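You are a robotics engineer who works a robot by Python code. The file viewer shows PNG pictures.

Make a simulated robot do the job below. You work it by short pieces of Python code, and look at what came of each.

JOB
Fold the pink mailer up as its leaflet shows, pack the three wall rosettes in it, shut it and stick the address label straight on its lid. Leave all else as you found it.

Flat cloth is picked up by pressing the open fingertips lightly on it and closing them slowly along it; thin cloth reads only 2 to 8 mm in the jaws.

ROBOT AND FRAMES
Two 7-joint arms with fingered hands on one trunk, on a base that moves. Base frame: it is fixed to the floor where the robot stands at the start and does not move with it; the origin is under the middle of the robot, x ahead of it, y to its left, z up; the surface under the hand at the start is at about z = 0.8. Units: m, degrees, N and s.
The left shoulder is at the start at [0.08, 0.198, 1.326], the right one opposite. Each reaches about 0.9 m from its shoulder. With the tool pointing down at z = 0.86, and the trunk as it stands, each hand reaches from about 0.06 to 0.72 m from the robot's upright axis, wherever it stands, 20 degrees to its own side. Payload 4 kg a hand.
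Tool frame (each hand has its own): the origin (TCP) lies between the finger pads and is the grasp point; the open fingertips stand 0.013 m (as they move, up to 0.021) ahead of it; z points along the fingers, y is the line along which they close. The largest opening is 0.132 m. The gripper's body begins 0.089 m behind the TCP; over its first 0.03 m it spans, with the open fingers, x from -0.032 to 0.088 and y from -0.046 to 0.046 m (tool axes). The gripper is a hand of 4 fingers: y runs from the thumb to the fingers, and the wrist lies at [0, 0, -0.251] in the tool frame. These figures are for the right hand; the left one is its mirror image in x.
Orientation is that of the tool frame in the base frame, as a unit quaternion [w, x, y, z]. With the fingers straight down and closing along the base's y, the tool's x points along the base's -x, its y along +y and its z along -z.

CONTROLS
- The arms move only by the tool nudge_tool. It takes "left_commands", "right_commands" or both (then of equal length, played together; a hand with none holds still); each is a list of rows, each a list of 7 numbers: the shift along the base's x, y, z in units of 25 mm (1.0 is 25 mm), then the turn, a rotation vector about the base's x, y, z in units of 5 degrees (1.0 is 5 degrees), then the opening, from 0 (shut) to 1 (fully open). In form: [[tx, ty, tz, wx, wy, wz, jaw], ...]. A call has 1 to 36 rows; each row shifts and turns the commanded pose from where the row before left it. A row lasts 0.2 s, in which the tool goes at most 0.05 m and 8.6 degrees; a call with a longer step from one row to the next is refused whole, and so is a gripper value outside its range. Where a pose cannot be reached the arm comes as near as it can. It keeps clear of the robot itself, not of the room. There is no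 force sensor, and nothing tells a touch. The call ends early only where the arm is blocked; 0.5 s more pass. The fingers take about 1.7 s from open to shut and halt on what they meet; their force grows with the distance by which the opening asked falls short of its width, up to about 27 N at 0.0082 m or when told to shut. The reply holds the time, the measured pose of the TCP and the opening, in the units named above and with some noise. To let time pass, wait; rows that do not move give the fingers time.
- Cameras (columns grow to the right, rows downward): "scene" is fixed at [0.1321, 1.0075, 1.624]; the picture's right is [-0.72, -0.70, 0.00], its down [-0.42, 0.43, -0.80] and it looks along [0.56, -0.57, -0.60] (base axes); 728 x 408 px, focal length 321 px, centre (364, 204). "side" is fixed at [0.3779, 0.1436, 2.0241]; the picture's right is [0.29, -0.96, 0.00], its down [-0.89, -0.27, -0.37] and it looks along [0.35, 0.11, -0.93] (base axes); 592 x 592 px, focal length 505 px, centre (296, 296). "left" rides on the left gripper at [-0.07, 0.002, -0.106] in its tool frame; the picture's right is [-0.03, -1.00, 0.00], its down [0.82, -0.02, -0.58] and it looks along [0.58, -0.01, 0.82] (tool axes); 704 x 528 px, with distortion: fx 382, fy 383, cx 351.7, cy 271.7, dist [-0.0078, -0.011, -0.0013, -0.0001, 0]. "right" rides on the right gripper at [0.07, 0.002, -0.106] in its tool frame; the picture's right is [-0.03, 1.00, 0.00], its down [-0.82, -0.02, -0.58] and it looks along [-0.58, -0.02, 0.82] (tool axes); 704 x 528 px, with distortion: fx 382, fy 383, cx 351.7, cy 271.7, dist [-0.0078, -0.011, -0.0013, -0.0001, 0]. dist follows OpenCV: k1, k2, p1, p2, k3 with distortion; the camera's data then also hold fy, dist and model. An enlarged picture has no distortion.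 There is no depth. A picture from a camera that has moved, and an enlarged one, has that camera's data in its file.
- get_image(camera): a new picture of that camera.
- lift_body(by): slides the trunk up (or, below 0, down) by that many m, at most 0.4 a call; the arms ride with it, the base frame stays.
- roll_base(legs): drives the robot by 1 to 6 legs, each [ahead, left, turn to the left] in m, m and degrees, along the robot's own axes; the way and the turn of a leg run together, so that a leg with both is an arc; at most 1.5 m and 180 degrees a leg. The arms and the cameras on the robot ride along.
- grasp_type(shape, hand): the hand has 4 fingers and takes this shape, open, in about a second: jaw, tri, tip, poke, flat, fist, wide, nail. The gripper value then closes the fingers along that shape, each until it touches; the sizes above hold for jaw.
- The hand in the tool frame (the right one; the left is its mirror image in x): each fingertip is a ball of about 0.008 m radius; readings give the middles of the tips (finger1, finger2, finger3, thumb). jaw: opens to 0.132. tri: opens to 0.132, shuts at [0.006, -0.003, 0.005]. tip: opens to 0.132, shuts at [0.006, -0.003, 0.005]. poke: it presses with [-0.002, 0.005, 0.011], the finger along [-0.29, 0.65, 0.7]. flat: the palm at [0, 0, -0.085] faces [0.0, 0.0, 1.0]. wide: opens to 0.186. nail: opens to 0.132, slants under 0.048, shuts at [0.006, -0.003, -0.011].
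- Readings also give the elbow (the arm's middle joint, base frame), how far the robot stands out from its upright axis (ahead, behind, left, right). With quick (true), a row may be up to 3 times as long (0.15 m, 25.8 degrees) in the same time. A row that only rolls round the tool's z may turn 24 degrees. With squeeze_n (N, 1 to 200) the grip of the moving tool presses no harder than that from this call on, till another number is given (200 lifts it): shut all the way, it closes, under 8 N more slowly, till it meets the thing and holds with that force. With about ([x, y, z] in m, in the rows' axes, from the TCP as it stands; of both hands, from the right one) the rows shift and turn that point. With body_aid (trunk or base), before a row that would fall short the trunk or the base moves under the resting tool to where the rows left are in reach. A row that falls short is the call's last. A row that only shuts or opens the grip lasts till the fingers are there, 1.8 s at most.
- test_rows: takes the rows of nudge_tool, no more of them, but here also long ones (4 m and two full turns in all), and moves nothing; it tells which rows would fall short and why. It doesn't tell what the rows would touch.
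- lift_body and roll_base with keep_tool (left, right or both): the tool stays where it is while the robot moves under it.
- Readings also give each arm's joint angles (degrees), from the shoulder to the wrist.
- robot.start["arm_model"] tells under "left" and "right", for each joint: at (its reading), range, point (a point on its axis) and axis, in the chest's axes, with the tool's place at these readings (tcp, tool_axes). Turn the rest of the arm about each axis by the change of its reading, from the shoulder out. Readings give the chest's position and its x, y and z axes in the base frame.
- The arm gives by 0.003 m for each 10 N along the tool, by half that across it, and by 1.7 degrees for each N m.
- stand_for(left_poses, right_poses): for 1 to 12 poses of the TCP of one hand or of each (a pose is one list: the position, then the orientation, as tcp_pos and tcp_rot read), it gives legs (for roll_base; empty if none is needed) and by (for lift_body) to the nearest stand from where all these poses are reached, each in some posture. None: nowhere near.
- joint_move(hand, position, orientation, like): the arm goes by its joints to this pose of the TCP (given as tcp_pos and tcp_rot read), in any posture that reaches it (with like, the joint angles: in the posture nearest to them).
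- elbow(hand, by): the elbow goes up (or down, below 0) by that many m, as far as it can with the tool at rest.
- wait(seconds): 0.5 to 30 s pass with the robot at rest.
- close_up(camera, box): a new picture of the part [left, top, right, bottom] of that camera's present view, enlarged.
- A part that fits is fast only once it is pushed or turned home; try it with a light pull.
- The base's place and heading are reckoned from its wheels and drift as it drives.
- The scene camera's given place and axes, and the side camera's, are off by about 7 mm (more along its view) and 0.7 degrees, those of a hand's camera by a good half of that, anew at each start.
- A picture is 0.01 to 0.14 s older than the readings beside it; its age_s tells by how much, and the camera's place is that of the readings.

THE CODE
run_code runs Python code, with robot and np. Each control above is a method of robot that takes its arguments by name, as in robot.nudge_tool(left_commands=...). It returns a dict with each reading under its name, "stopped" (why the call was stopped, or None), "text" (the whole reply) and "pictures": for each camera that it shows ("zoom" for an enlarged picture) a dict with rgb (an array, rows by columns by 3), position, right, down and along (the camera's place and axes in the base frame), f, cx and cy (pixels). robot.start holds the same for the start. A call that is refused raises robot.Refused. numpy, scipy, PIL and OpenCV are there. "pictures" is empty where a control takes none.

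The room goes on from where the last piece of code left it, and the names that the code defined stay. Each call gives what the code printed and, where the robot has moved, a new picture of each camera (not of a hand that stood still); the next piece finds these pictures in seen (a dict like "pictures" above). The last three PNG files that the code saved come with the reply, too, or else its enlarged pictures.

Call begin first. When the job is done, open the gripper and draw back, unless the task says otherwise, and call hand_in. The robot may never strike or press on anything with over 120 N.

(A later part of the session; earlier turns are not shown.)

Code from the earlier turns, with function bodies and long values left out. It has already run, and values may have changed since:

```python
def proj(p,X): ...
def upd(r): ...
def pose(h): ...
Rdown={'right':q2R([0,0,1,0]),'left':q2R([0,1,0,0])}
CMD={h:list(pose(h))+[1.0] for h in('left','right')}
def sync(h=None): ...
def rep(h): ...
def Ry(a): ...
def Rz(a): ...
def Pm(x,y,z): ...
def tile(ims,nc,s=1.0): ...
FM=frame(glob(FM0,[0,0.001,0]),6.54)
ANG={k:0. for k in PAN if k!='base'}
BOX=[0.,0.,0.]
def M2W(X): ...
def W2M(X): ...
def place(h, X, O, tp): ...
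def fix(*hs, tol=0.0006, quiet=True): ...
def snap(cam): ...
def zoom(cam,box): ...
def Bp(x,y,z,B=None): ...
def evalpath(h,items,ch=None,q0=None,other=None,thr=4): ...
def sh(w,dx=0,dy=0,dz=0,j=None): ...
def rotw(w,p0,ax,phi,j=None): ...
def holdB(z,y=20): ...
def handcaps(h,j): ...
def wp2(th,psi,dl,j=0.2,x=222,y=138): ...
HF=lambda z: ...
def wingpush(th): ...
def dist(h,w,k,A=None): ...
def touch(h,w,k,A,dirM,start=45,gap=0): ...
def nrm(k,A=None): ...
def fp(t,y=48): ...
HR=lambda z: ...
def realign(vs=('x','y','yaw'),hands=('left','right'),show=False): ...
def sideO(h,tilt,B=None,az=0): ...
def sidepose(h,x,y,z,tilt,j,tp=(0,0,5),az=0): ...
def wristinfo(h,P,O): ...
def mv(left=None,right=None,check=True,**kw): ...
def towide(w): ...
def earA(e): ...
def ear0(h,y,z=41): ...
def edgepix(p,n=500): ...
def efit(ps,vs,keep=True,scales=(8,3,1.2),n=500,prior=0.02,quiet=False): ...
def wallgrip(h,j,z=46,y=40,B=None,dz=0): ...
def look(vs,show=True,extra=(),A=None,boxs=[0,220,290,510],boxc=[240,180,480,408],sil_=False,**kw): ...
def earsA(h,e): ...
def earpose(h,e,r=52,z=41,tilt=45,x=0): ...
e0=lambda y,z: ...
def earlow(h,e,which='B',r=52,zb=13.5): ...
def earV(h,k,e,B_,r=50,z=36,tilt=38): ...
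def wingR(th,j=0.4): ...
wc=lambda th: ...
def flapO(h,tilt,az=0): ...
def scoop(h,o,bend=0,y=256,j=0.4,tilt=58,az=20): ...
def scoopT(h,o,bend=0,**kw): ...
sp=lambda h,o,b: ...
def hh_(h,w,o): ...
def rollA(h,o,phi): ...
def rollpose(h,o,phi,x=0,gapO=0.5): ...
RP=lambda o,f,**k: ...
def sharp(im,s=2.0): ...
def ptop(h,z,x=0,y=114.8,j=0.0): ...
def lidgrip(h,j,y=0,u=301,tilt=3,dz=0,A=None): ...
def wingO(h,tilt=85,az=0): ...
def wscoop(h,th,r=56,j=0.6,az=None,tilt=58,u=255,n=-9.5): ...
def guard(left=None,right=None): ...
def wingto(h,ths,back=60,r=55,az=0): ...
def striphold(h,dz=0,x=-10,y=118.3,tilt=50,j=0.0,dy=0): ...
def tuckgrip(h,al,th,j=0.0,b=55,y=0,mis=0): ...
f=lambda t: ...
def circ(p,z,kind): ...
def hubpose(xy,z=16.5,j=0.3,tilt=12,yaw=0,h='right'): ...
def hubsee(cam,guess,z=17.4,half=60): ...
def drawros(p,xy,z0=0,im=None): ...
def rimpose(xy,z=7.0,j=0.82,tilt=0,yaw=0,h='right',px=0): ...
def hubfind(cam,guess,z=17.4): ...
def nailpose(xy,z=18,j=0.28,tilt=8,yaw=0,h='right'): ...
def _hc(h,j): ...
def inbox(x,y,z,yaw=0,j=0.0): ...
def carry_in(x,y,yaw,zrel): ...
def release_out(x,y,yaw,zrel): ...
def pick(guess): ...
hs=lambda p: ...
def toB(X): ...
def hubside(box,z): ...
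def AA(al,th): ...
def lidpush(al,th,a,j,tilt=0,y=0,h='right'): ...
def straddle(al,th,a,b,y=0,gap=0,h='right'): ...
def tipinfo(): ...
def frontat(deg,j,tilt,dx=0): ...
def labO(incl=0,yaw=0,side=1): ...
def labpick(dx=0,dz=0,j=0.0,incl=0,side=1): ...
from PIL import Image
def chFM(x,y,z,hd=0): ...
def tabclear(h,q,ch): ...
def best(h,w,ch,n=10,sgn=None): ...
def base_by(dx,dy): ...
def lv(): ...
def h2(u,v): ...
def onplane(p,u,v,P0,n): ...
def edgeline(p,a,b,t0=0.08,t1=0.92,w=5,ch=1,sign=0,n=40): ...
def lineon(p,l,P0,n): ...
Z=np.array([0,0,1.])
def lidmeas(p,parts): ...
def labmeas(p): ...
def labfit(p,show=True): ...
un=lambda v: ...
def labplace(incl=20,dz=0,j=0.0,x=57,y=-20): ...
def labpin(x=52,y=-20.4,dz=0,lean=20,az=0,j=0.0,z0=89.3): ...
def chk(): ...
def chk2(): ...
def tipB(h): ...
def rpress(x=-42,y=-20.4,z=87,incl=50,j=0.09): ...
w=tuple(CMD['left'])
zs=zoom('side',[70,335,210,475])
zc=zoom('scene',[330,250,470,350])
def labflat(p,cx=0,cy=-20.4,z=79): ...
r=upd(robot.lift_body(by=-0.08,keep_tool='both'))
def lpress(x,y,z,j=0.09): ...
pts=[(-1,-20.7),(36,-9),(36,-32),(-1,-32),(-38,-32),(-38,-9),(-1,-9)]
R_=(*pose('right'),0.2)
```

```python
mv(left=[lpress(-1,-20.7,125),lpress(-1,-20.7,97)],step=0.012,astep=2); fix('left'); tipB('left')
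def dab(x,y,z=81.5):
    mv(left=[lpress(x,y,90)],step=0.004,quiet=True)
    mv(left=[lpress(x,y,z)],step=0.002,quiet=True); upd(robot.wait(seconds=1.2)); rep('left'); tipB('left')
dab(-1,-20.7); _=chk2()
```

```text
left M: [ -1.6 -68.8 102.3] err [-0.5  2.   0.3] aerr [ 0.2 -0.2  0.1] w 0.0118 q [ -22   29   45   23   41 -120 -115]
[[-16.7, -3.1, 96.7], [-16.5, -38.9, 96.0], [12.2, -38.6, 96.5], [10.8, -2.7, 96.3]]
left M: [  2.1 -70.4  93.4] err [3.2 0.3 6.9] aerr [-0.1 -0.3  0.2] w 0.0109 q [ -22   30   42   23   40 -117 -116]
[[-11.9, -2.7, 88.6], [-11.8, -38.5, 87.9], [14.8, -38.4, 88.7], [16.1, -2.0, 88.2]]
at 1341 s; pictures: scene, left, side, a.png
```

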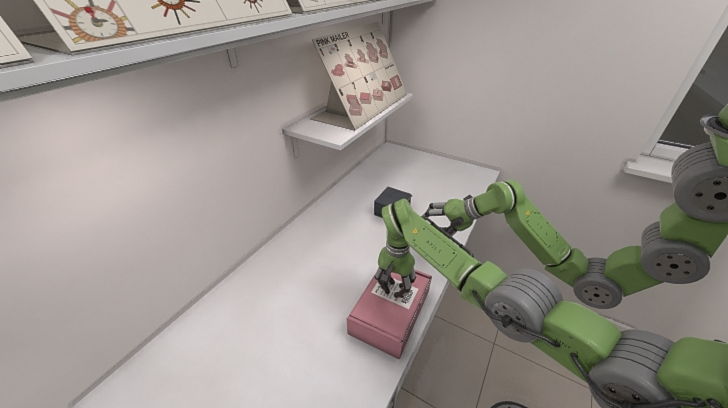

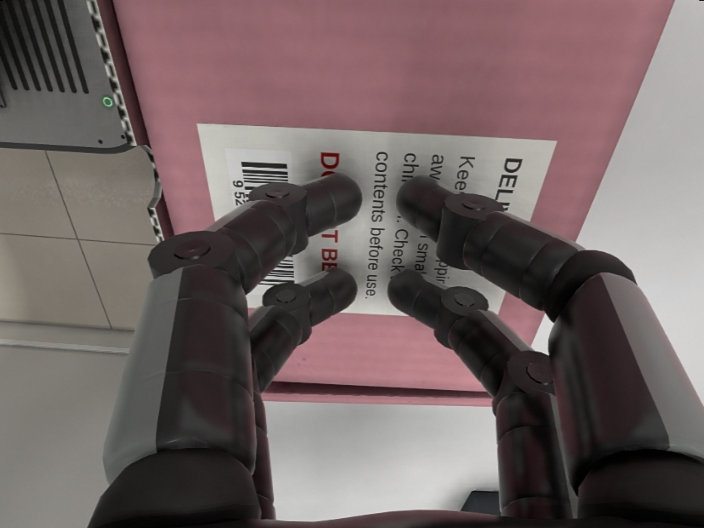

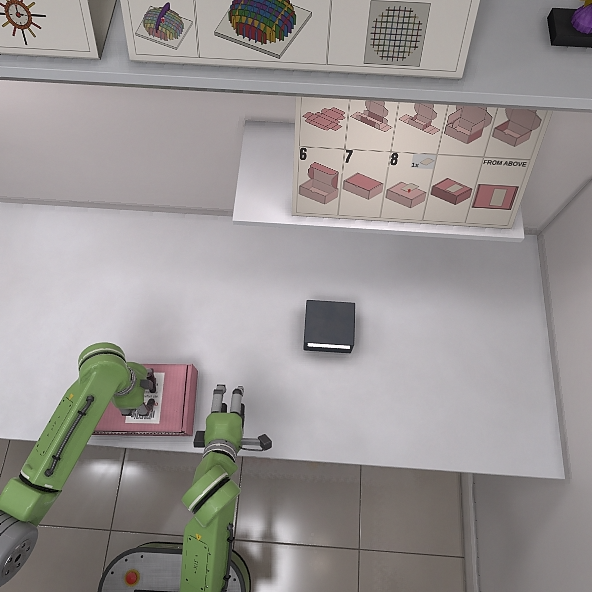

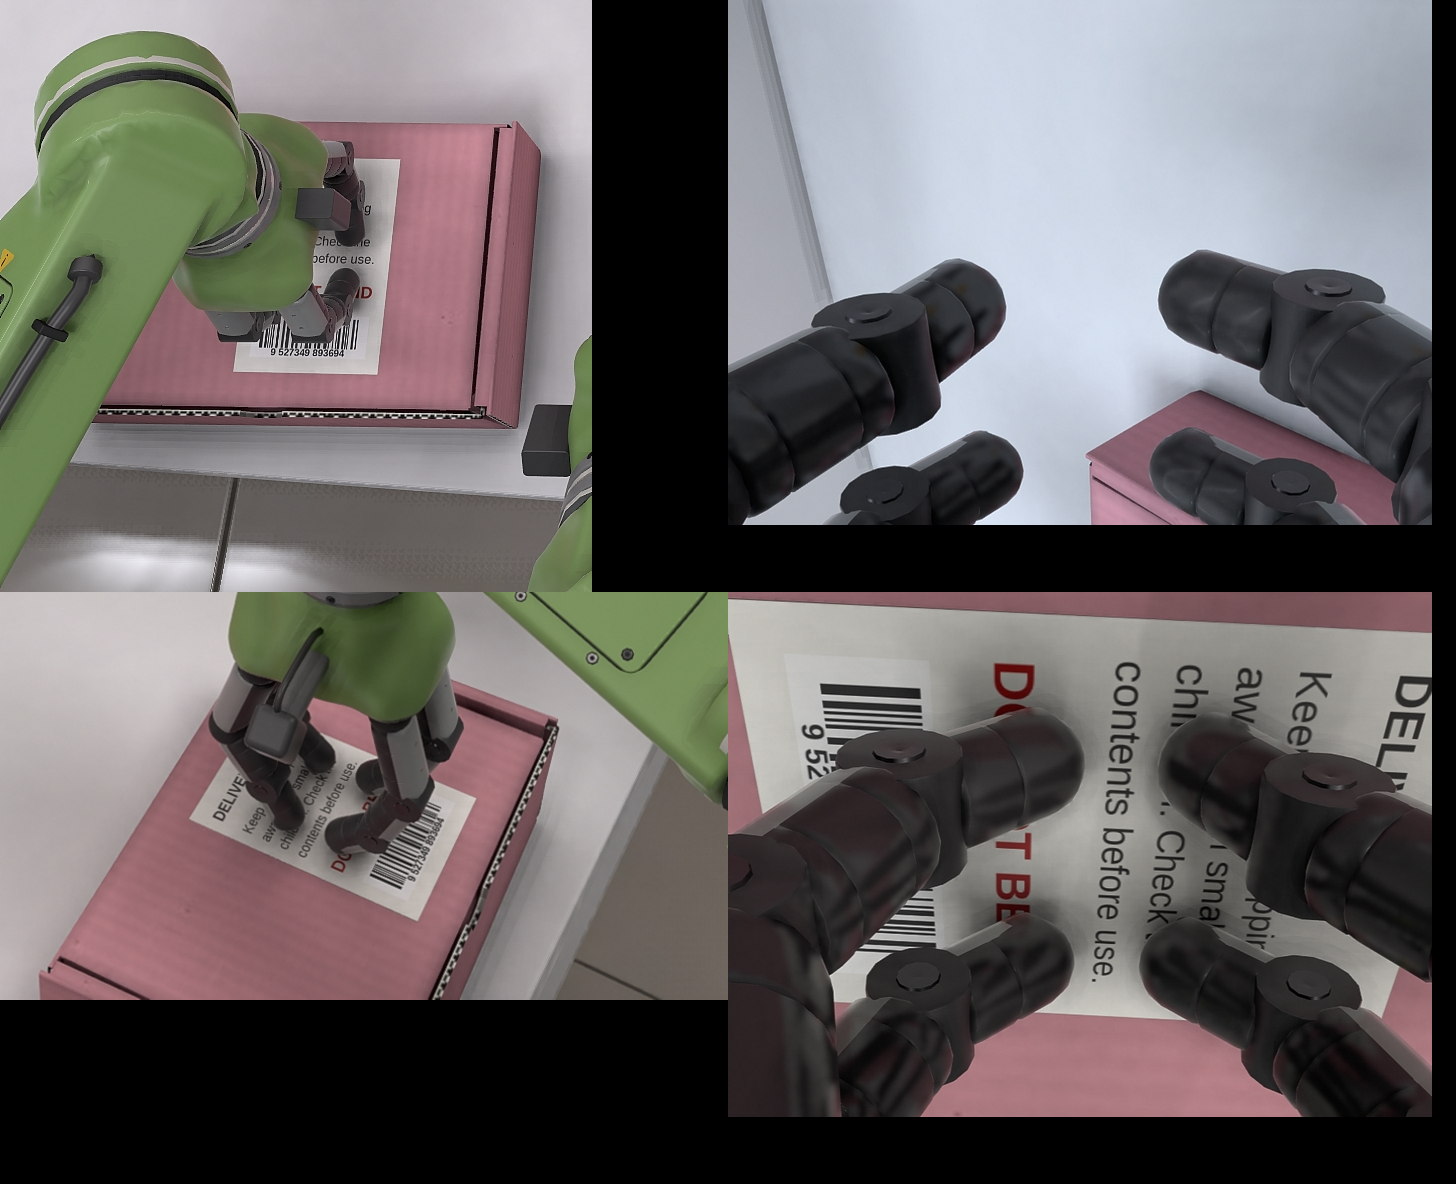

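```python
def lpress(x,y,z,j=0.09):
    O=FM[1]@Rz(BOX[2])@Ry(-1.2)@Rz(-90)@Rdown['left']; return (place('left',Bp(x,y,z),O,(0,0,5)),O,j)
prev=(-1,-20.7)
for p in [(33,-10),(33,-32),(-2,-32),(-38,-32),(-38,-10),(-2,-10)]:
    mv(left=[lpress(*prev,99),lpress(*p,99)],step=0.006,quiet=True)
    dab(*p,z=81+0.015*p[0]); prev=p
mv(left=[lpress(*prev,110),lpress(0,110,140)],step=0.01,quiet=True)
zs=zoom('side',[70,335,210,475]); Image.fromarray(zs['rgb']).save('a.png'); labflat(zs,-1)
```

```text
left M: [ 32.5 -59.4  94.2] err [ 0.3 -1.   7.7] aerr [-0.3 -0.1  0.2] w 0.0112 q [ -20   39   33   21   36 -112 -121]
[[19.1, 6.8, 89.0], [20.4, -29.5, 88.4], [47.2, -29.1, 90.0], [46.7, 6.9, 88.8]]
left M: [ 34.6 -79.6  93.1] err [1.3 0.8 6.6] aerr [-0.4 -0.2  0.3] w 0.0124 q [ -22   43   30   19   35 -110 -120]
[[19.8, -14.0, 86.9], [20.9, -49.9, 88.9], [48.4, -49.4, 89.0], [48.3, -13.3, 88.0]]
left M: [ -0.7 -81.4  91.8] err [1.  0.7 5.8] aerr [-0.1 -0.2  0.2] w 0.0119 q [ -24   29   43   23   38 -116 -116]
[[-15.5, -14.0, 85.7], [-14.4, -49.9, 87.5], [12.8, -49.2, 87.0], [12.9, -13.3, 86.2]]
left M: [-37.4 -83.4  91.3] err [0.2 0.4 5.9] aerr [-0.2 -0.3  0.1] w 0.0111 q [ -25   17   54   27   40 -120 -112]
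[[-52.2, -14.3, 85.2], [-51.2, -50.2, 87.0], [-24.5, -49.1, 87.0], [-24.6, -12.6, 87.3]]
left M: [-36.6 -62.1  92.2] err [ 2.1 -0.3  6.8] aerr [-0.2 -0.3  0.3] w 0.0106 q [ -23   14   57   29   42 -122 -112]
[[-49.7, 7.5, 87.0], [-49.3, -29.0, 87.9], [-22.4, -28.6, 87.2], [-22.4, 7.9, 87.6]]
left M: [ -1.3 -59.5  92. ] err [1.4 0.6 6. ] aerr [-0.4 -0.2  0.4] w 0.0107 q [ -21   26   47   25   40 -118 -116]
[[-14.2, 8.7, 87.1], [-13.9, -28.1, 87.8], [13.4, -26.7, 88.1], [11.8, 8.9, 87.9]]
far [ 56.2 -20.4] ang -0.3 0.15
near [-58.1 -20.4] ang -0.31 0.14
L [-1.4 17.1] ang 0.44 0.12
R [ -1.4 -58.6] ang 0.31 0.15
centre -0.9 -20.7
at 1380 s; pictures: scene, left, side, a.png
```

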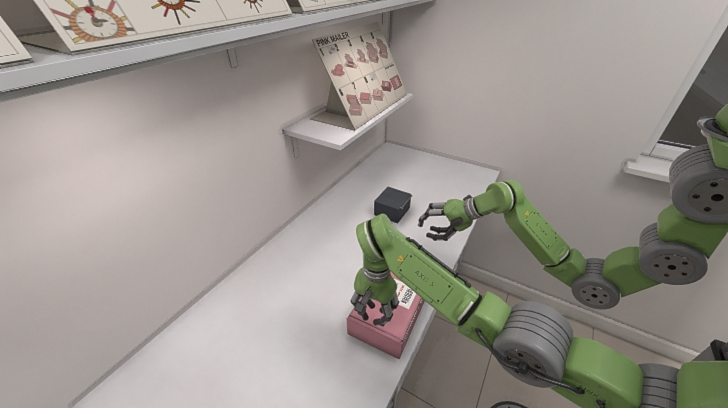

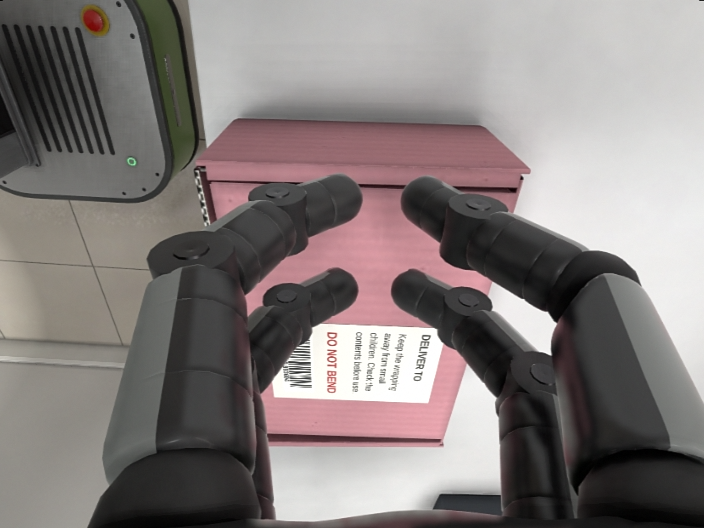

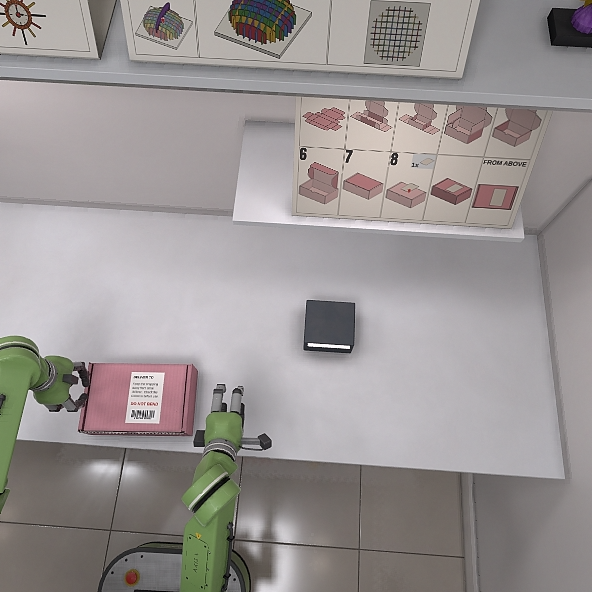

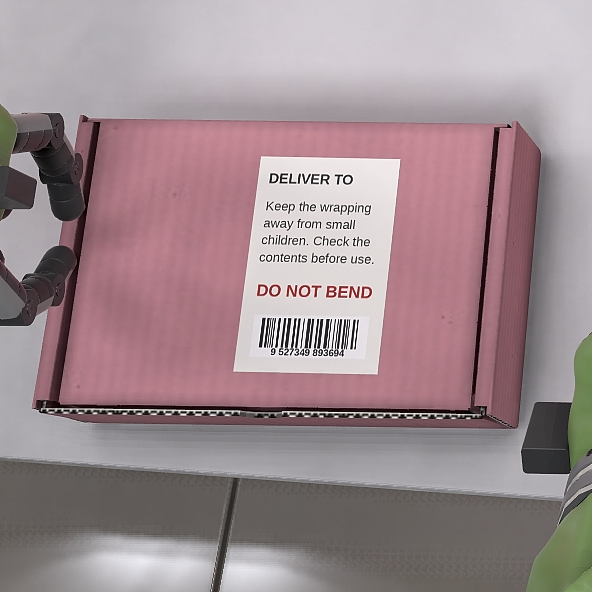

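```python
def lp2(x,y,z,j):
    O=FM[1]@Rz(BOX[2])@Ry(-0.8)@Rz(-90)@Rdown['left']; return (place('left',Bp(x,y,z),O,(0,0,5)),O,j)
mv(left=[lp2(52,-20.7,125,0.1),lp2(52,-20.7,96,0.1)],step=0.012,quiet=True); fix('left'); tipB('left')
mv(left=[lp2(52,-20.7,83.5,0.1)],step=0.002,quiet=True); upd(robot.wait(seconds=0.8)); rep('left'); tipB('left')
a=zoom('left',[200,80,620,395])
w=tuple(CMD['left']); mv(left=[(w[0],w[1],0.045)],jstep=0.03,quiet=True); upd(robot.wait(seconds=1.2)); rep('left'); tipB('left')
b=zoom('left',[200,80,620,395])
tile([a['rgb'],b['rgb']],2).save('a.png')
w=tuple(CMD['left']); mv(left=[sh(w,0,0,18)],step=0.003,quiet=True); mv(left=[lp2(40,130,150,0.1)],step=0.015,quiet=True)
zs=zoom('side',[70,335,210,475]); Image.fromarray(zs['rgb']).save('b.png'); labflat(zs,-1)
```

```text
[[37.6, -2.1, 95.7], [37.1, -37.9, 95.4], [66.2, -37.7, 96.6], [66.9, -2.4, 95.9]]
left M: [ 52.6 -67.   93.2] err [0.9 1.2 4.7] aerr [-0.  -0.1 -0.3] w 0.0128 q [ -20   51   21   17   34 -107 -124]
[[39.0, -1.0, 88.0], [39.0, -38.0, 88.0], [66.7, -36.9, 89.0], [67.5, -1.6, 88.4]]
left M: [ 54.7 -67.8  95. ] err [3.  0.4 6.5] aerr [-0.1 -0.3 -0.3] w 0.0043 q [ -20   51   21   17   34 -107 -124]
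[[44.6, -2.8, 88.6], [43.0, -37.6, 88.7], [66.5, -38.6, 88.9], [65.9, -3.1, 88.9]]
far [ 56.3 -20.4] ang -0.23 0.13
near [-58.  -20.7] ang -0.27 0.14
L [-1.4 17.1] ang 0.46 0.11
R [ -1.4 -58.6] ang 0.32 0.15
centre -0.8 -20.7
at 1394 s; pictures: scene, left, side, a.png, b.png
```

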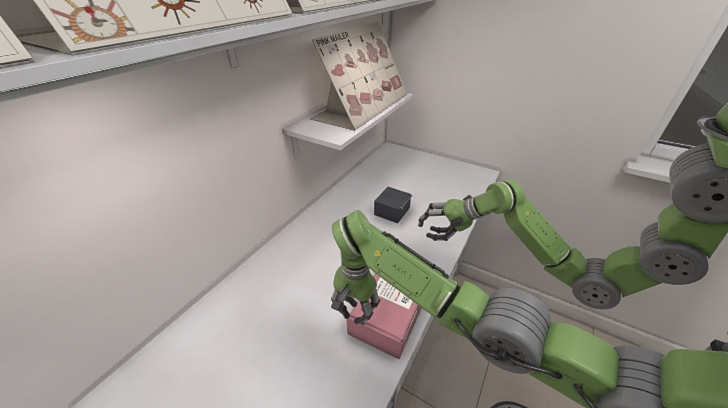

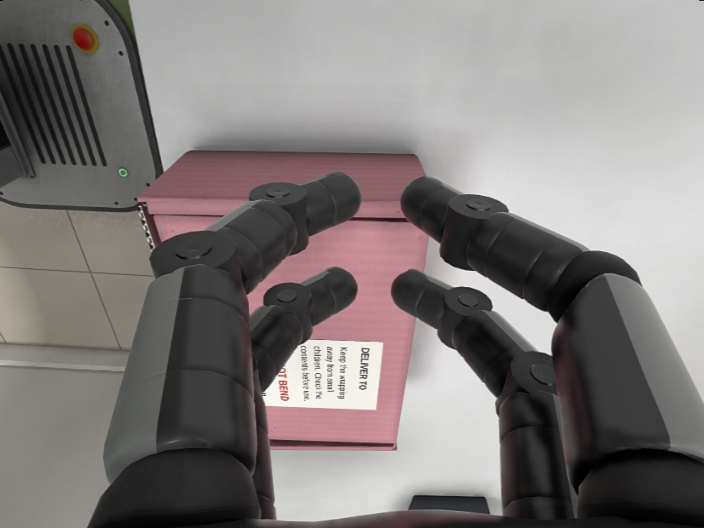

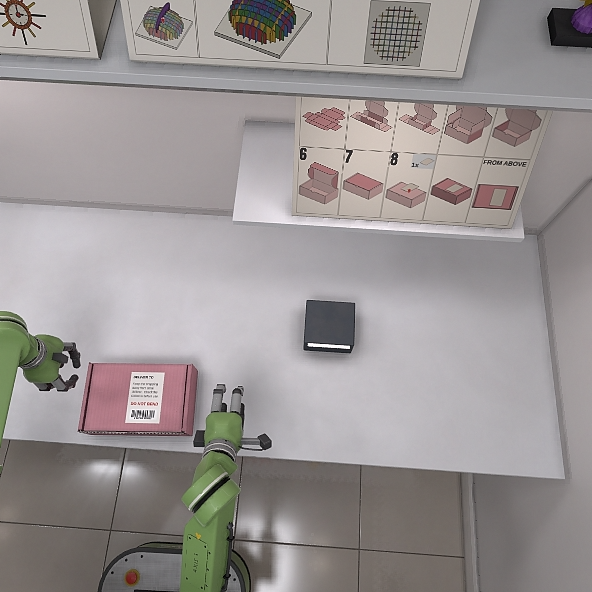

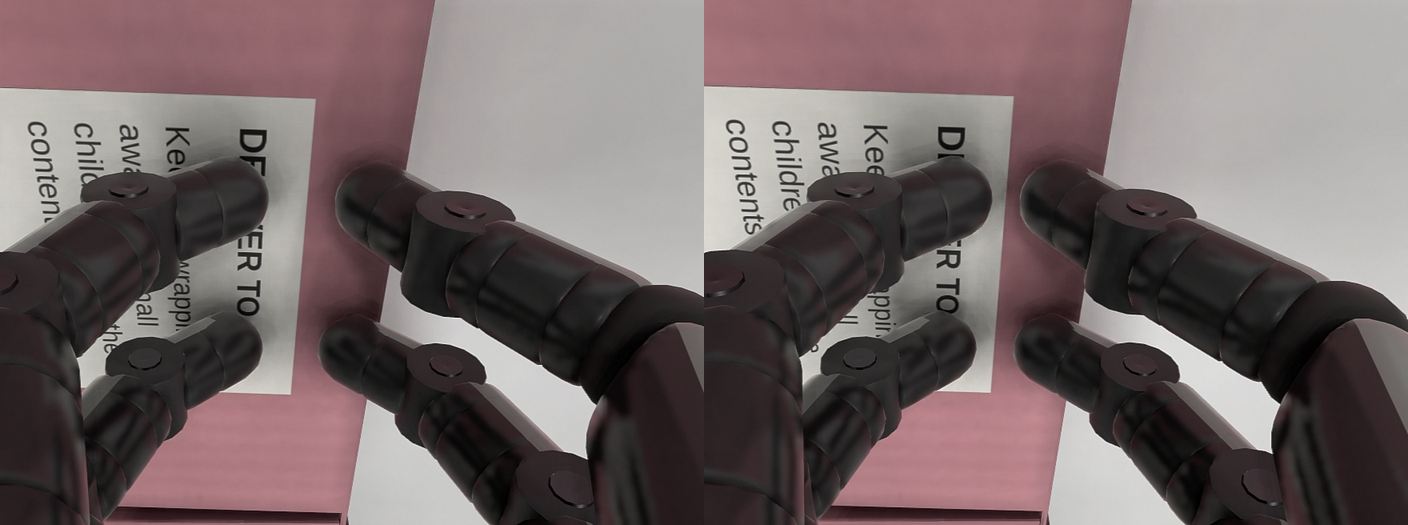

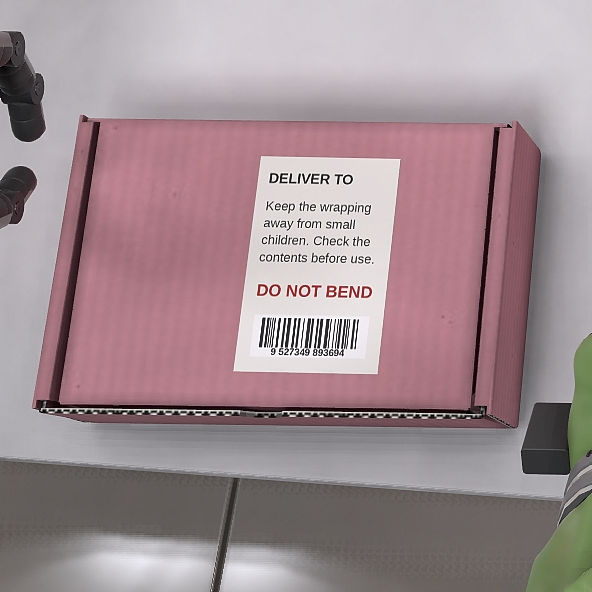

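```python
wl=tuple(CMD['left']); wr=tuple(CMD['right'])
mv(left=[sh(wl,-60,110,50,1.0)],step=0.02); mv(right=[sh(wr,0,-30,50,1.0)],step=0.02)
r=upd(robot.lift_body(by=0.06)); upd(robot.wait(seconds=0.5)); sync()
base_by(-120,0)
upd(robot.wait(seconds=8)); rep('left'); rep('right')
s1=snap('side'); c1=snap('scene'); s0=robot.start['pictures']['side']; c0=robot.start['pictures']['scene']
tile([s0['rgb'],s1['rgb'],c0['rgb'],c1['rgb']],2).save('a.png')
zs=zoom('side',[70,335,210,475]); zc=zoom('scene',[320,250,470,365]); labflat(zs,-1)
tile([zs['rgb'],zc['rgb']],2).save('b.png')
```

```text
left M: [-27.4 193.4 203.3] err [-0.1  1.7 -1.7] aerr [-0.2  0.1 -0.3] w 0.1318 q [   6   10   78   25   59 -146 -126]
right M: [ -10.5 -308.4  217.8] err [-1.6  1.2 -0.2] aerr [-0.1  0.1 -0. ] w 0.0878 q [ 11  -3  26 113 154 108 -44]
None [-0.2271, 0.3769, 12.8]
[-714.8  -62.   569.3]
left M: [-143.4  191.6  265.1] err [0.  0.  0.1] aerr [0. 0. 0.] w 0.1318 q [   6   10   77   26   60 -147 -125]
right M: [-126.  -309.9  277.6] err [0. 0. 0.] aerr [0. 0. 0.] w 0.1317 q [ 11  -3  26 112 154 108 -44]
far [ 56.3 -20.4] ang -0.23 0.13
near [-58.  -20.7] ang -0.27 0.15
L [-1.4 17.1] ang 0.45 0.11
R [ -1.4 -58.6] ang 0.33 0.16
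centre -0.8 -20.7
at 1412 s; pictures: scene, right, left, side, a.png, b.png
```

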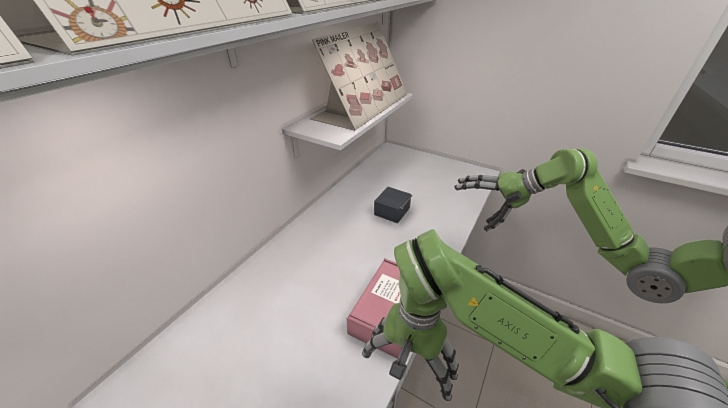

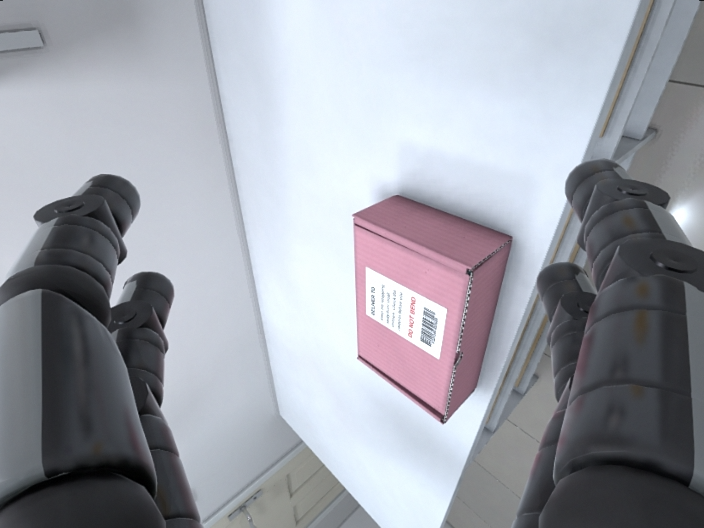

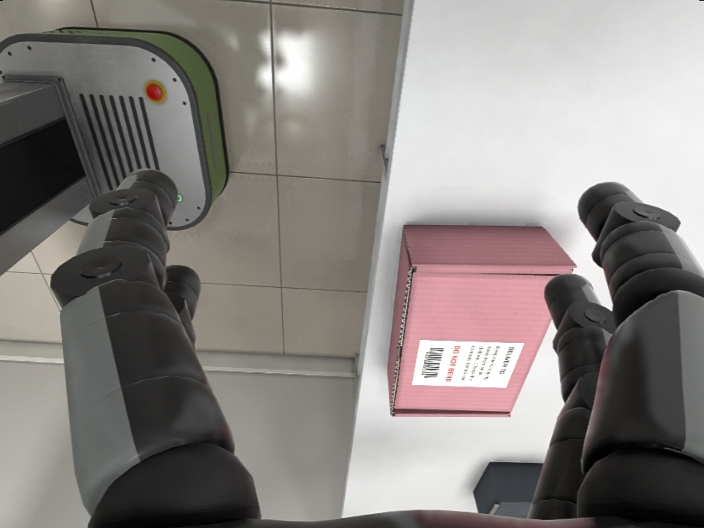

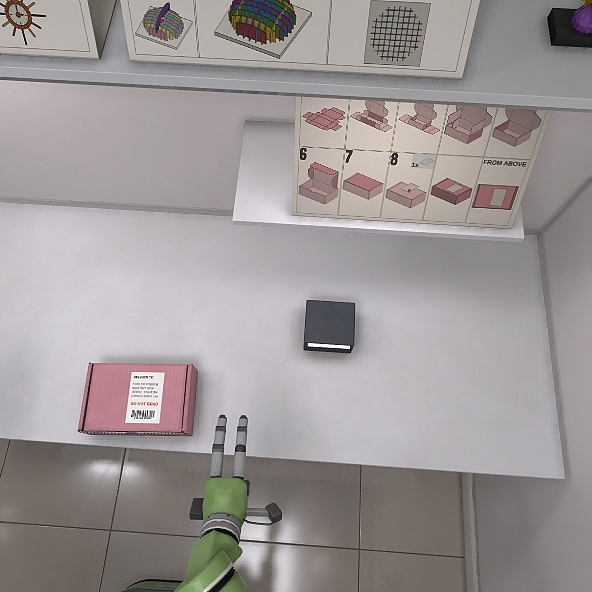

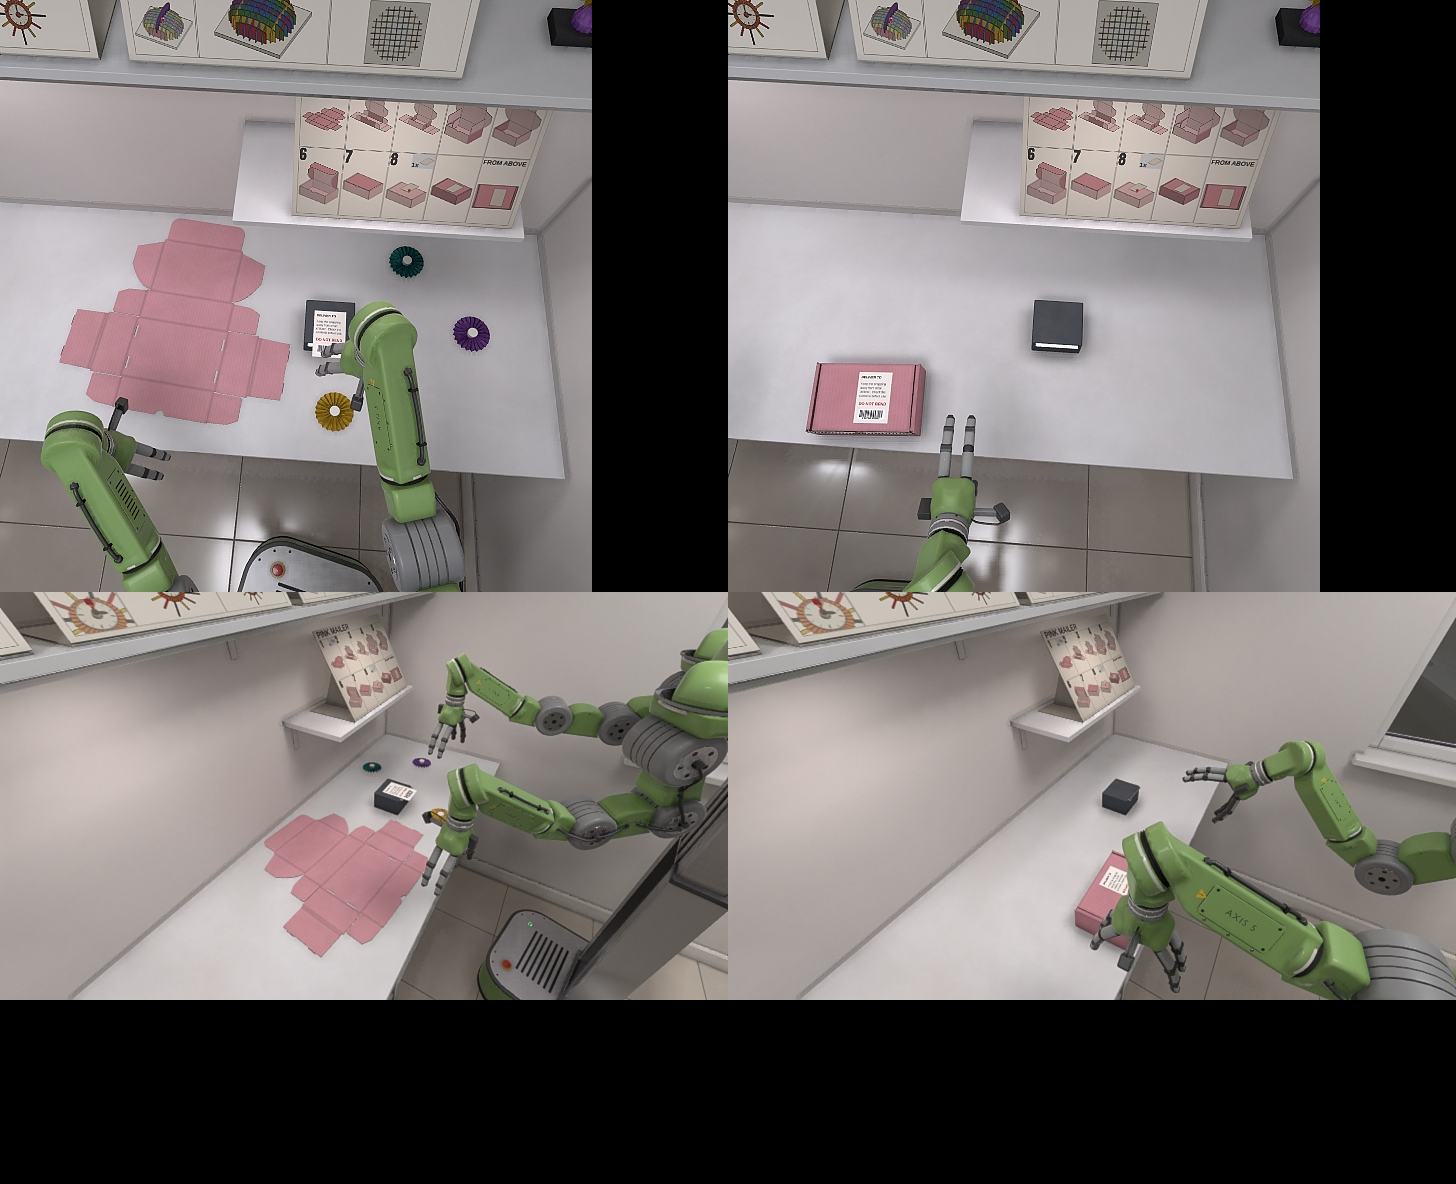

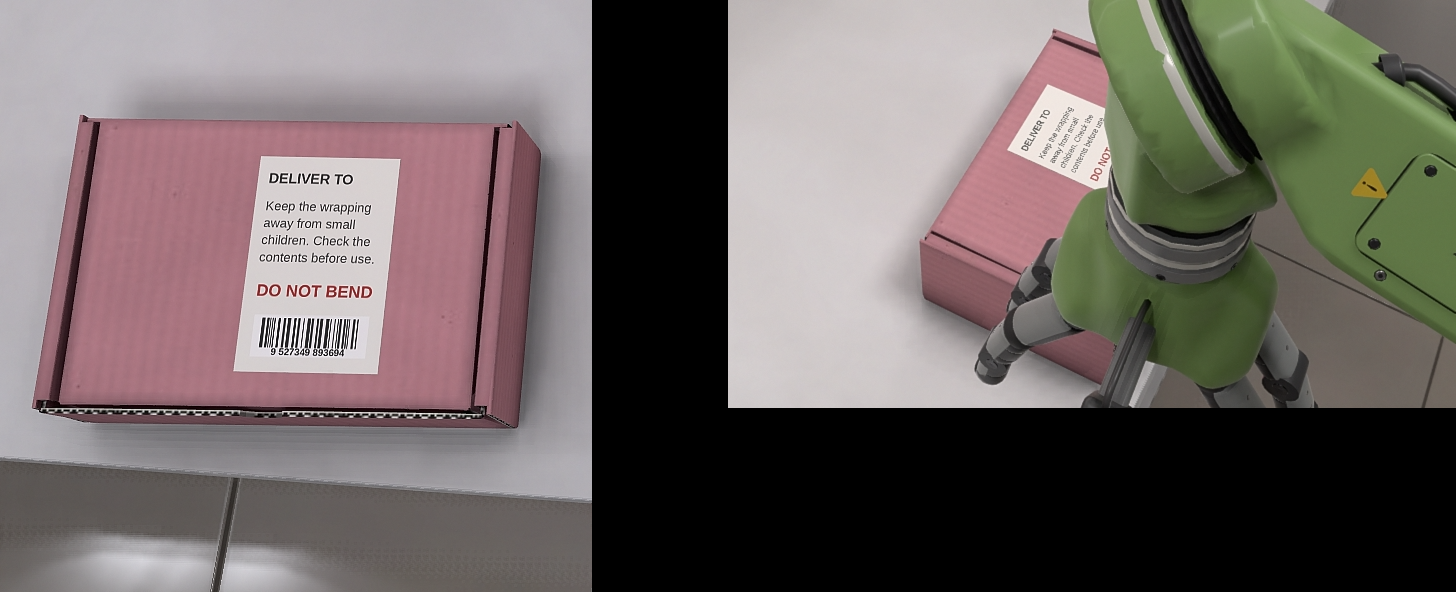

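Request:
hand_in()

```text
Handed in.
```

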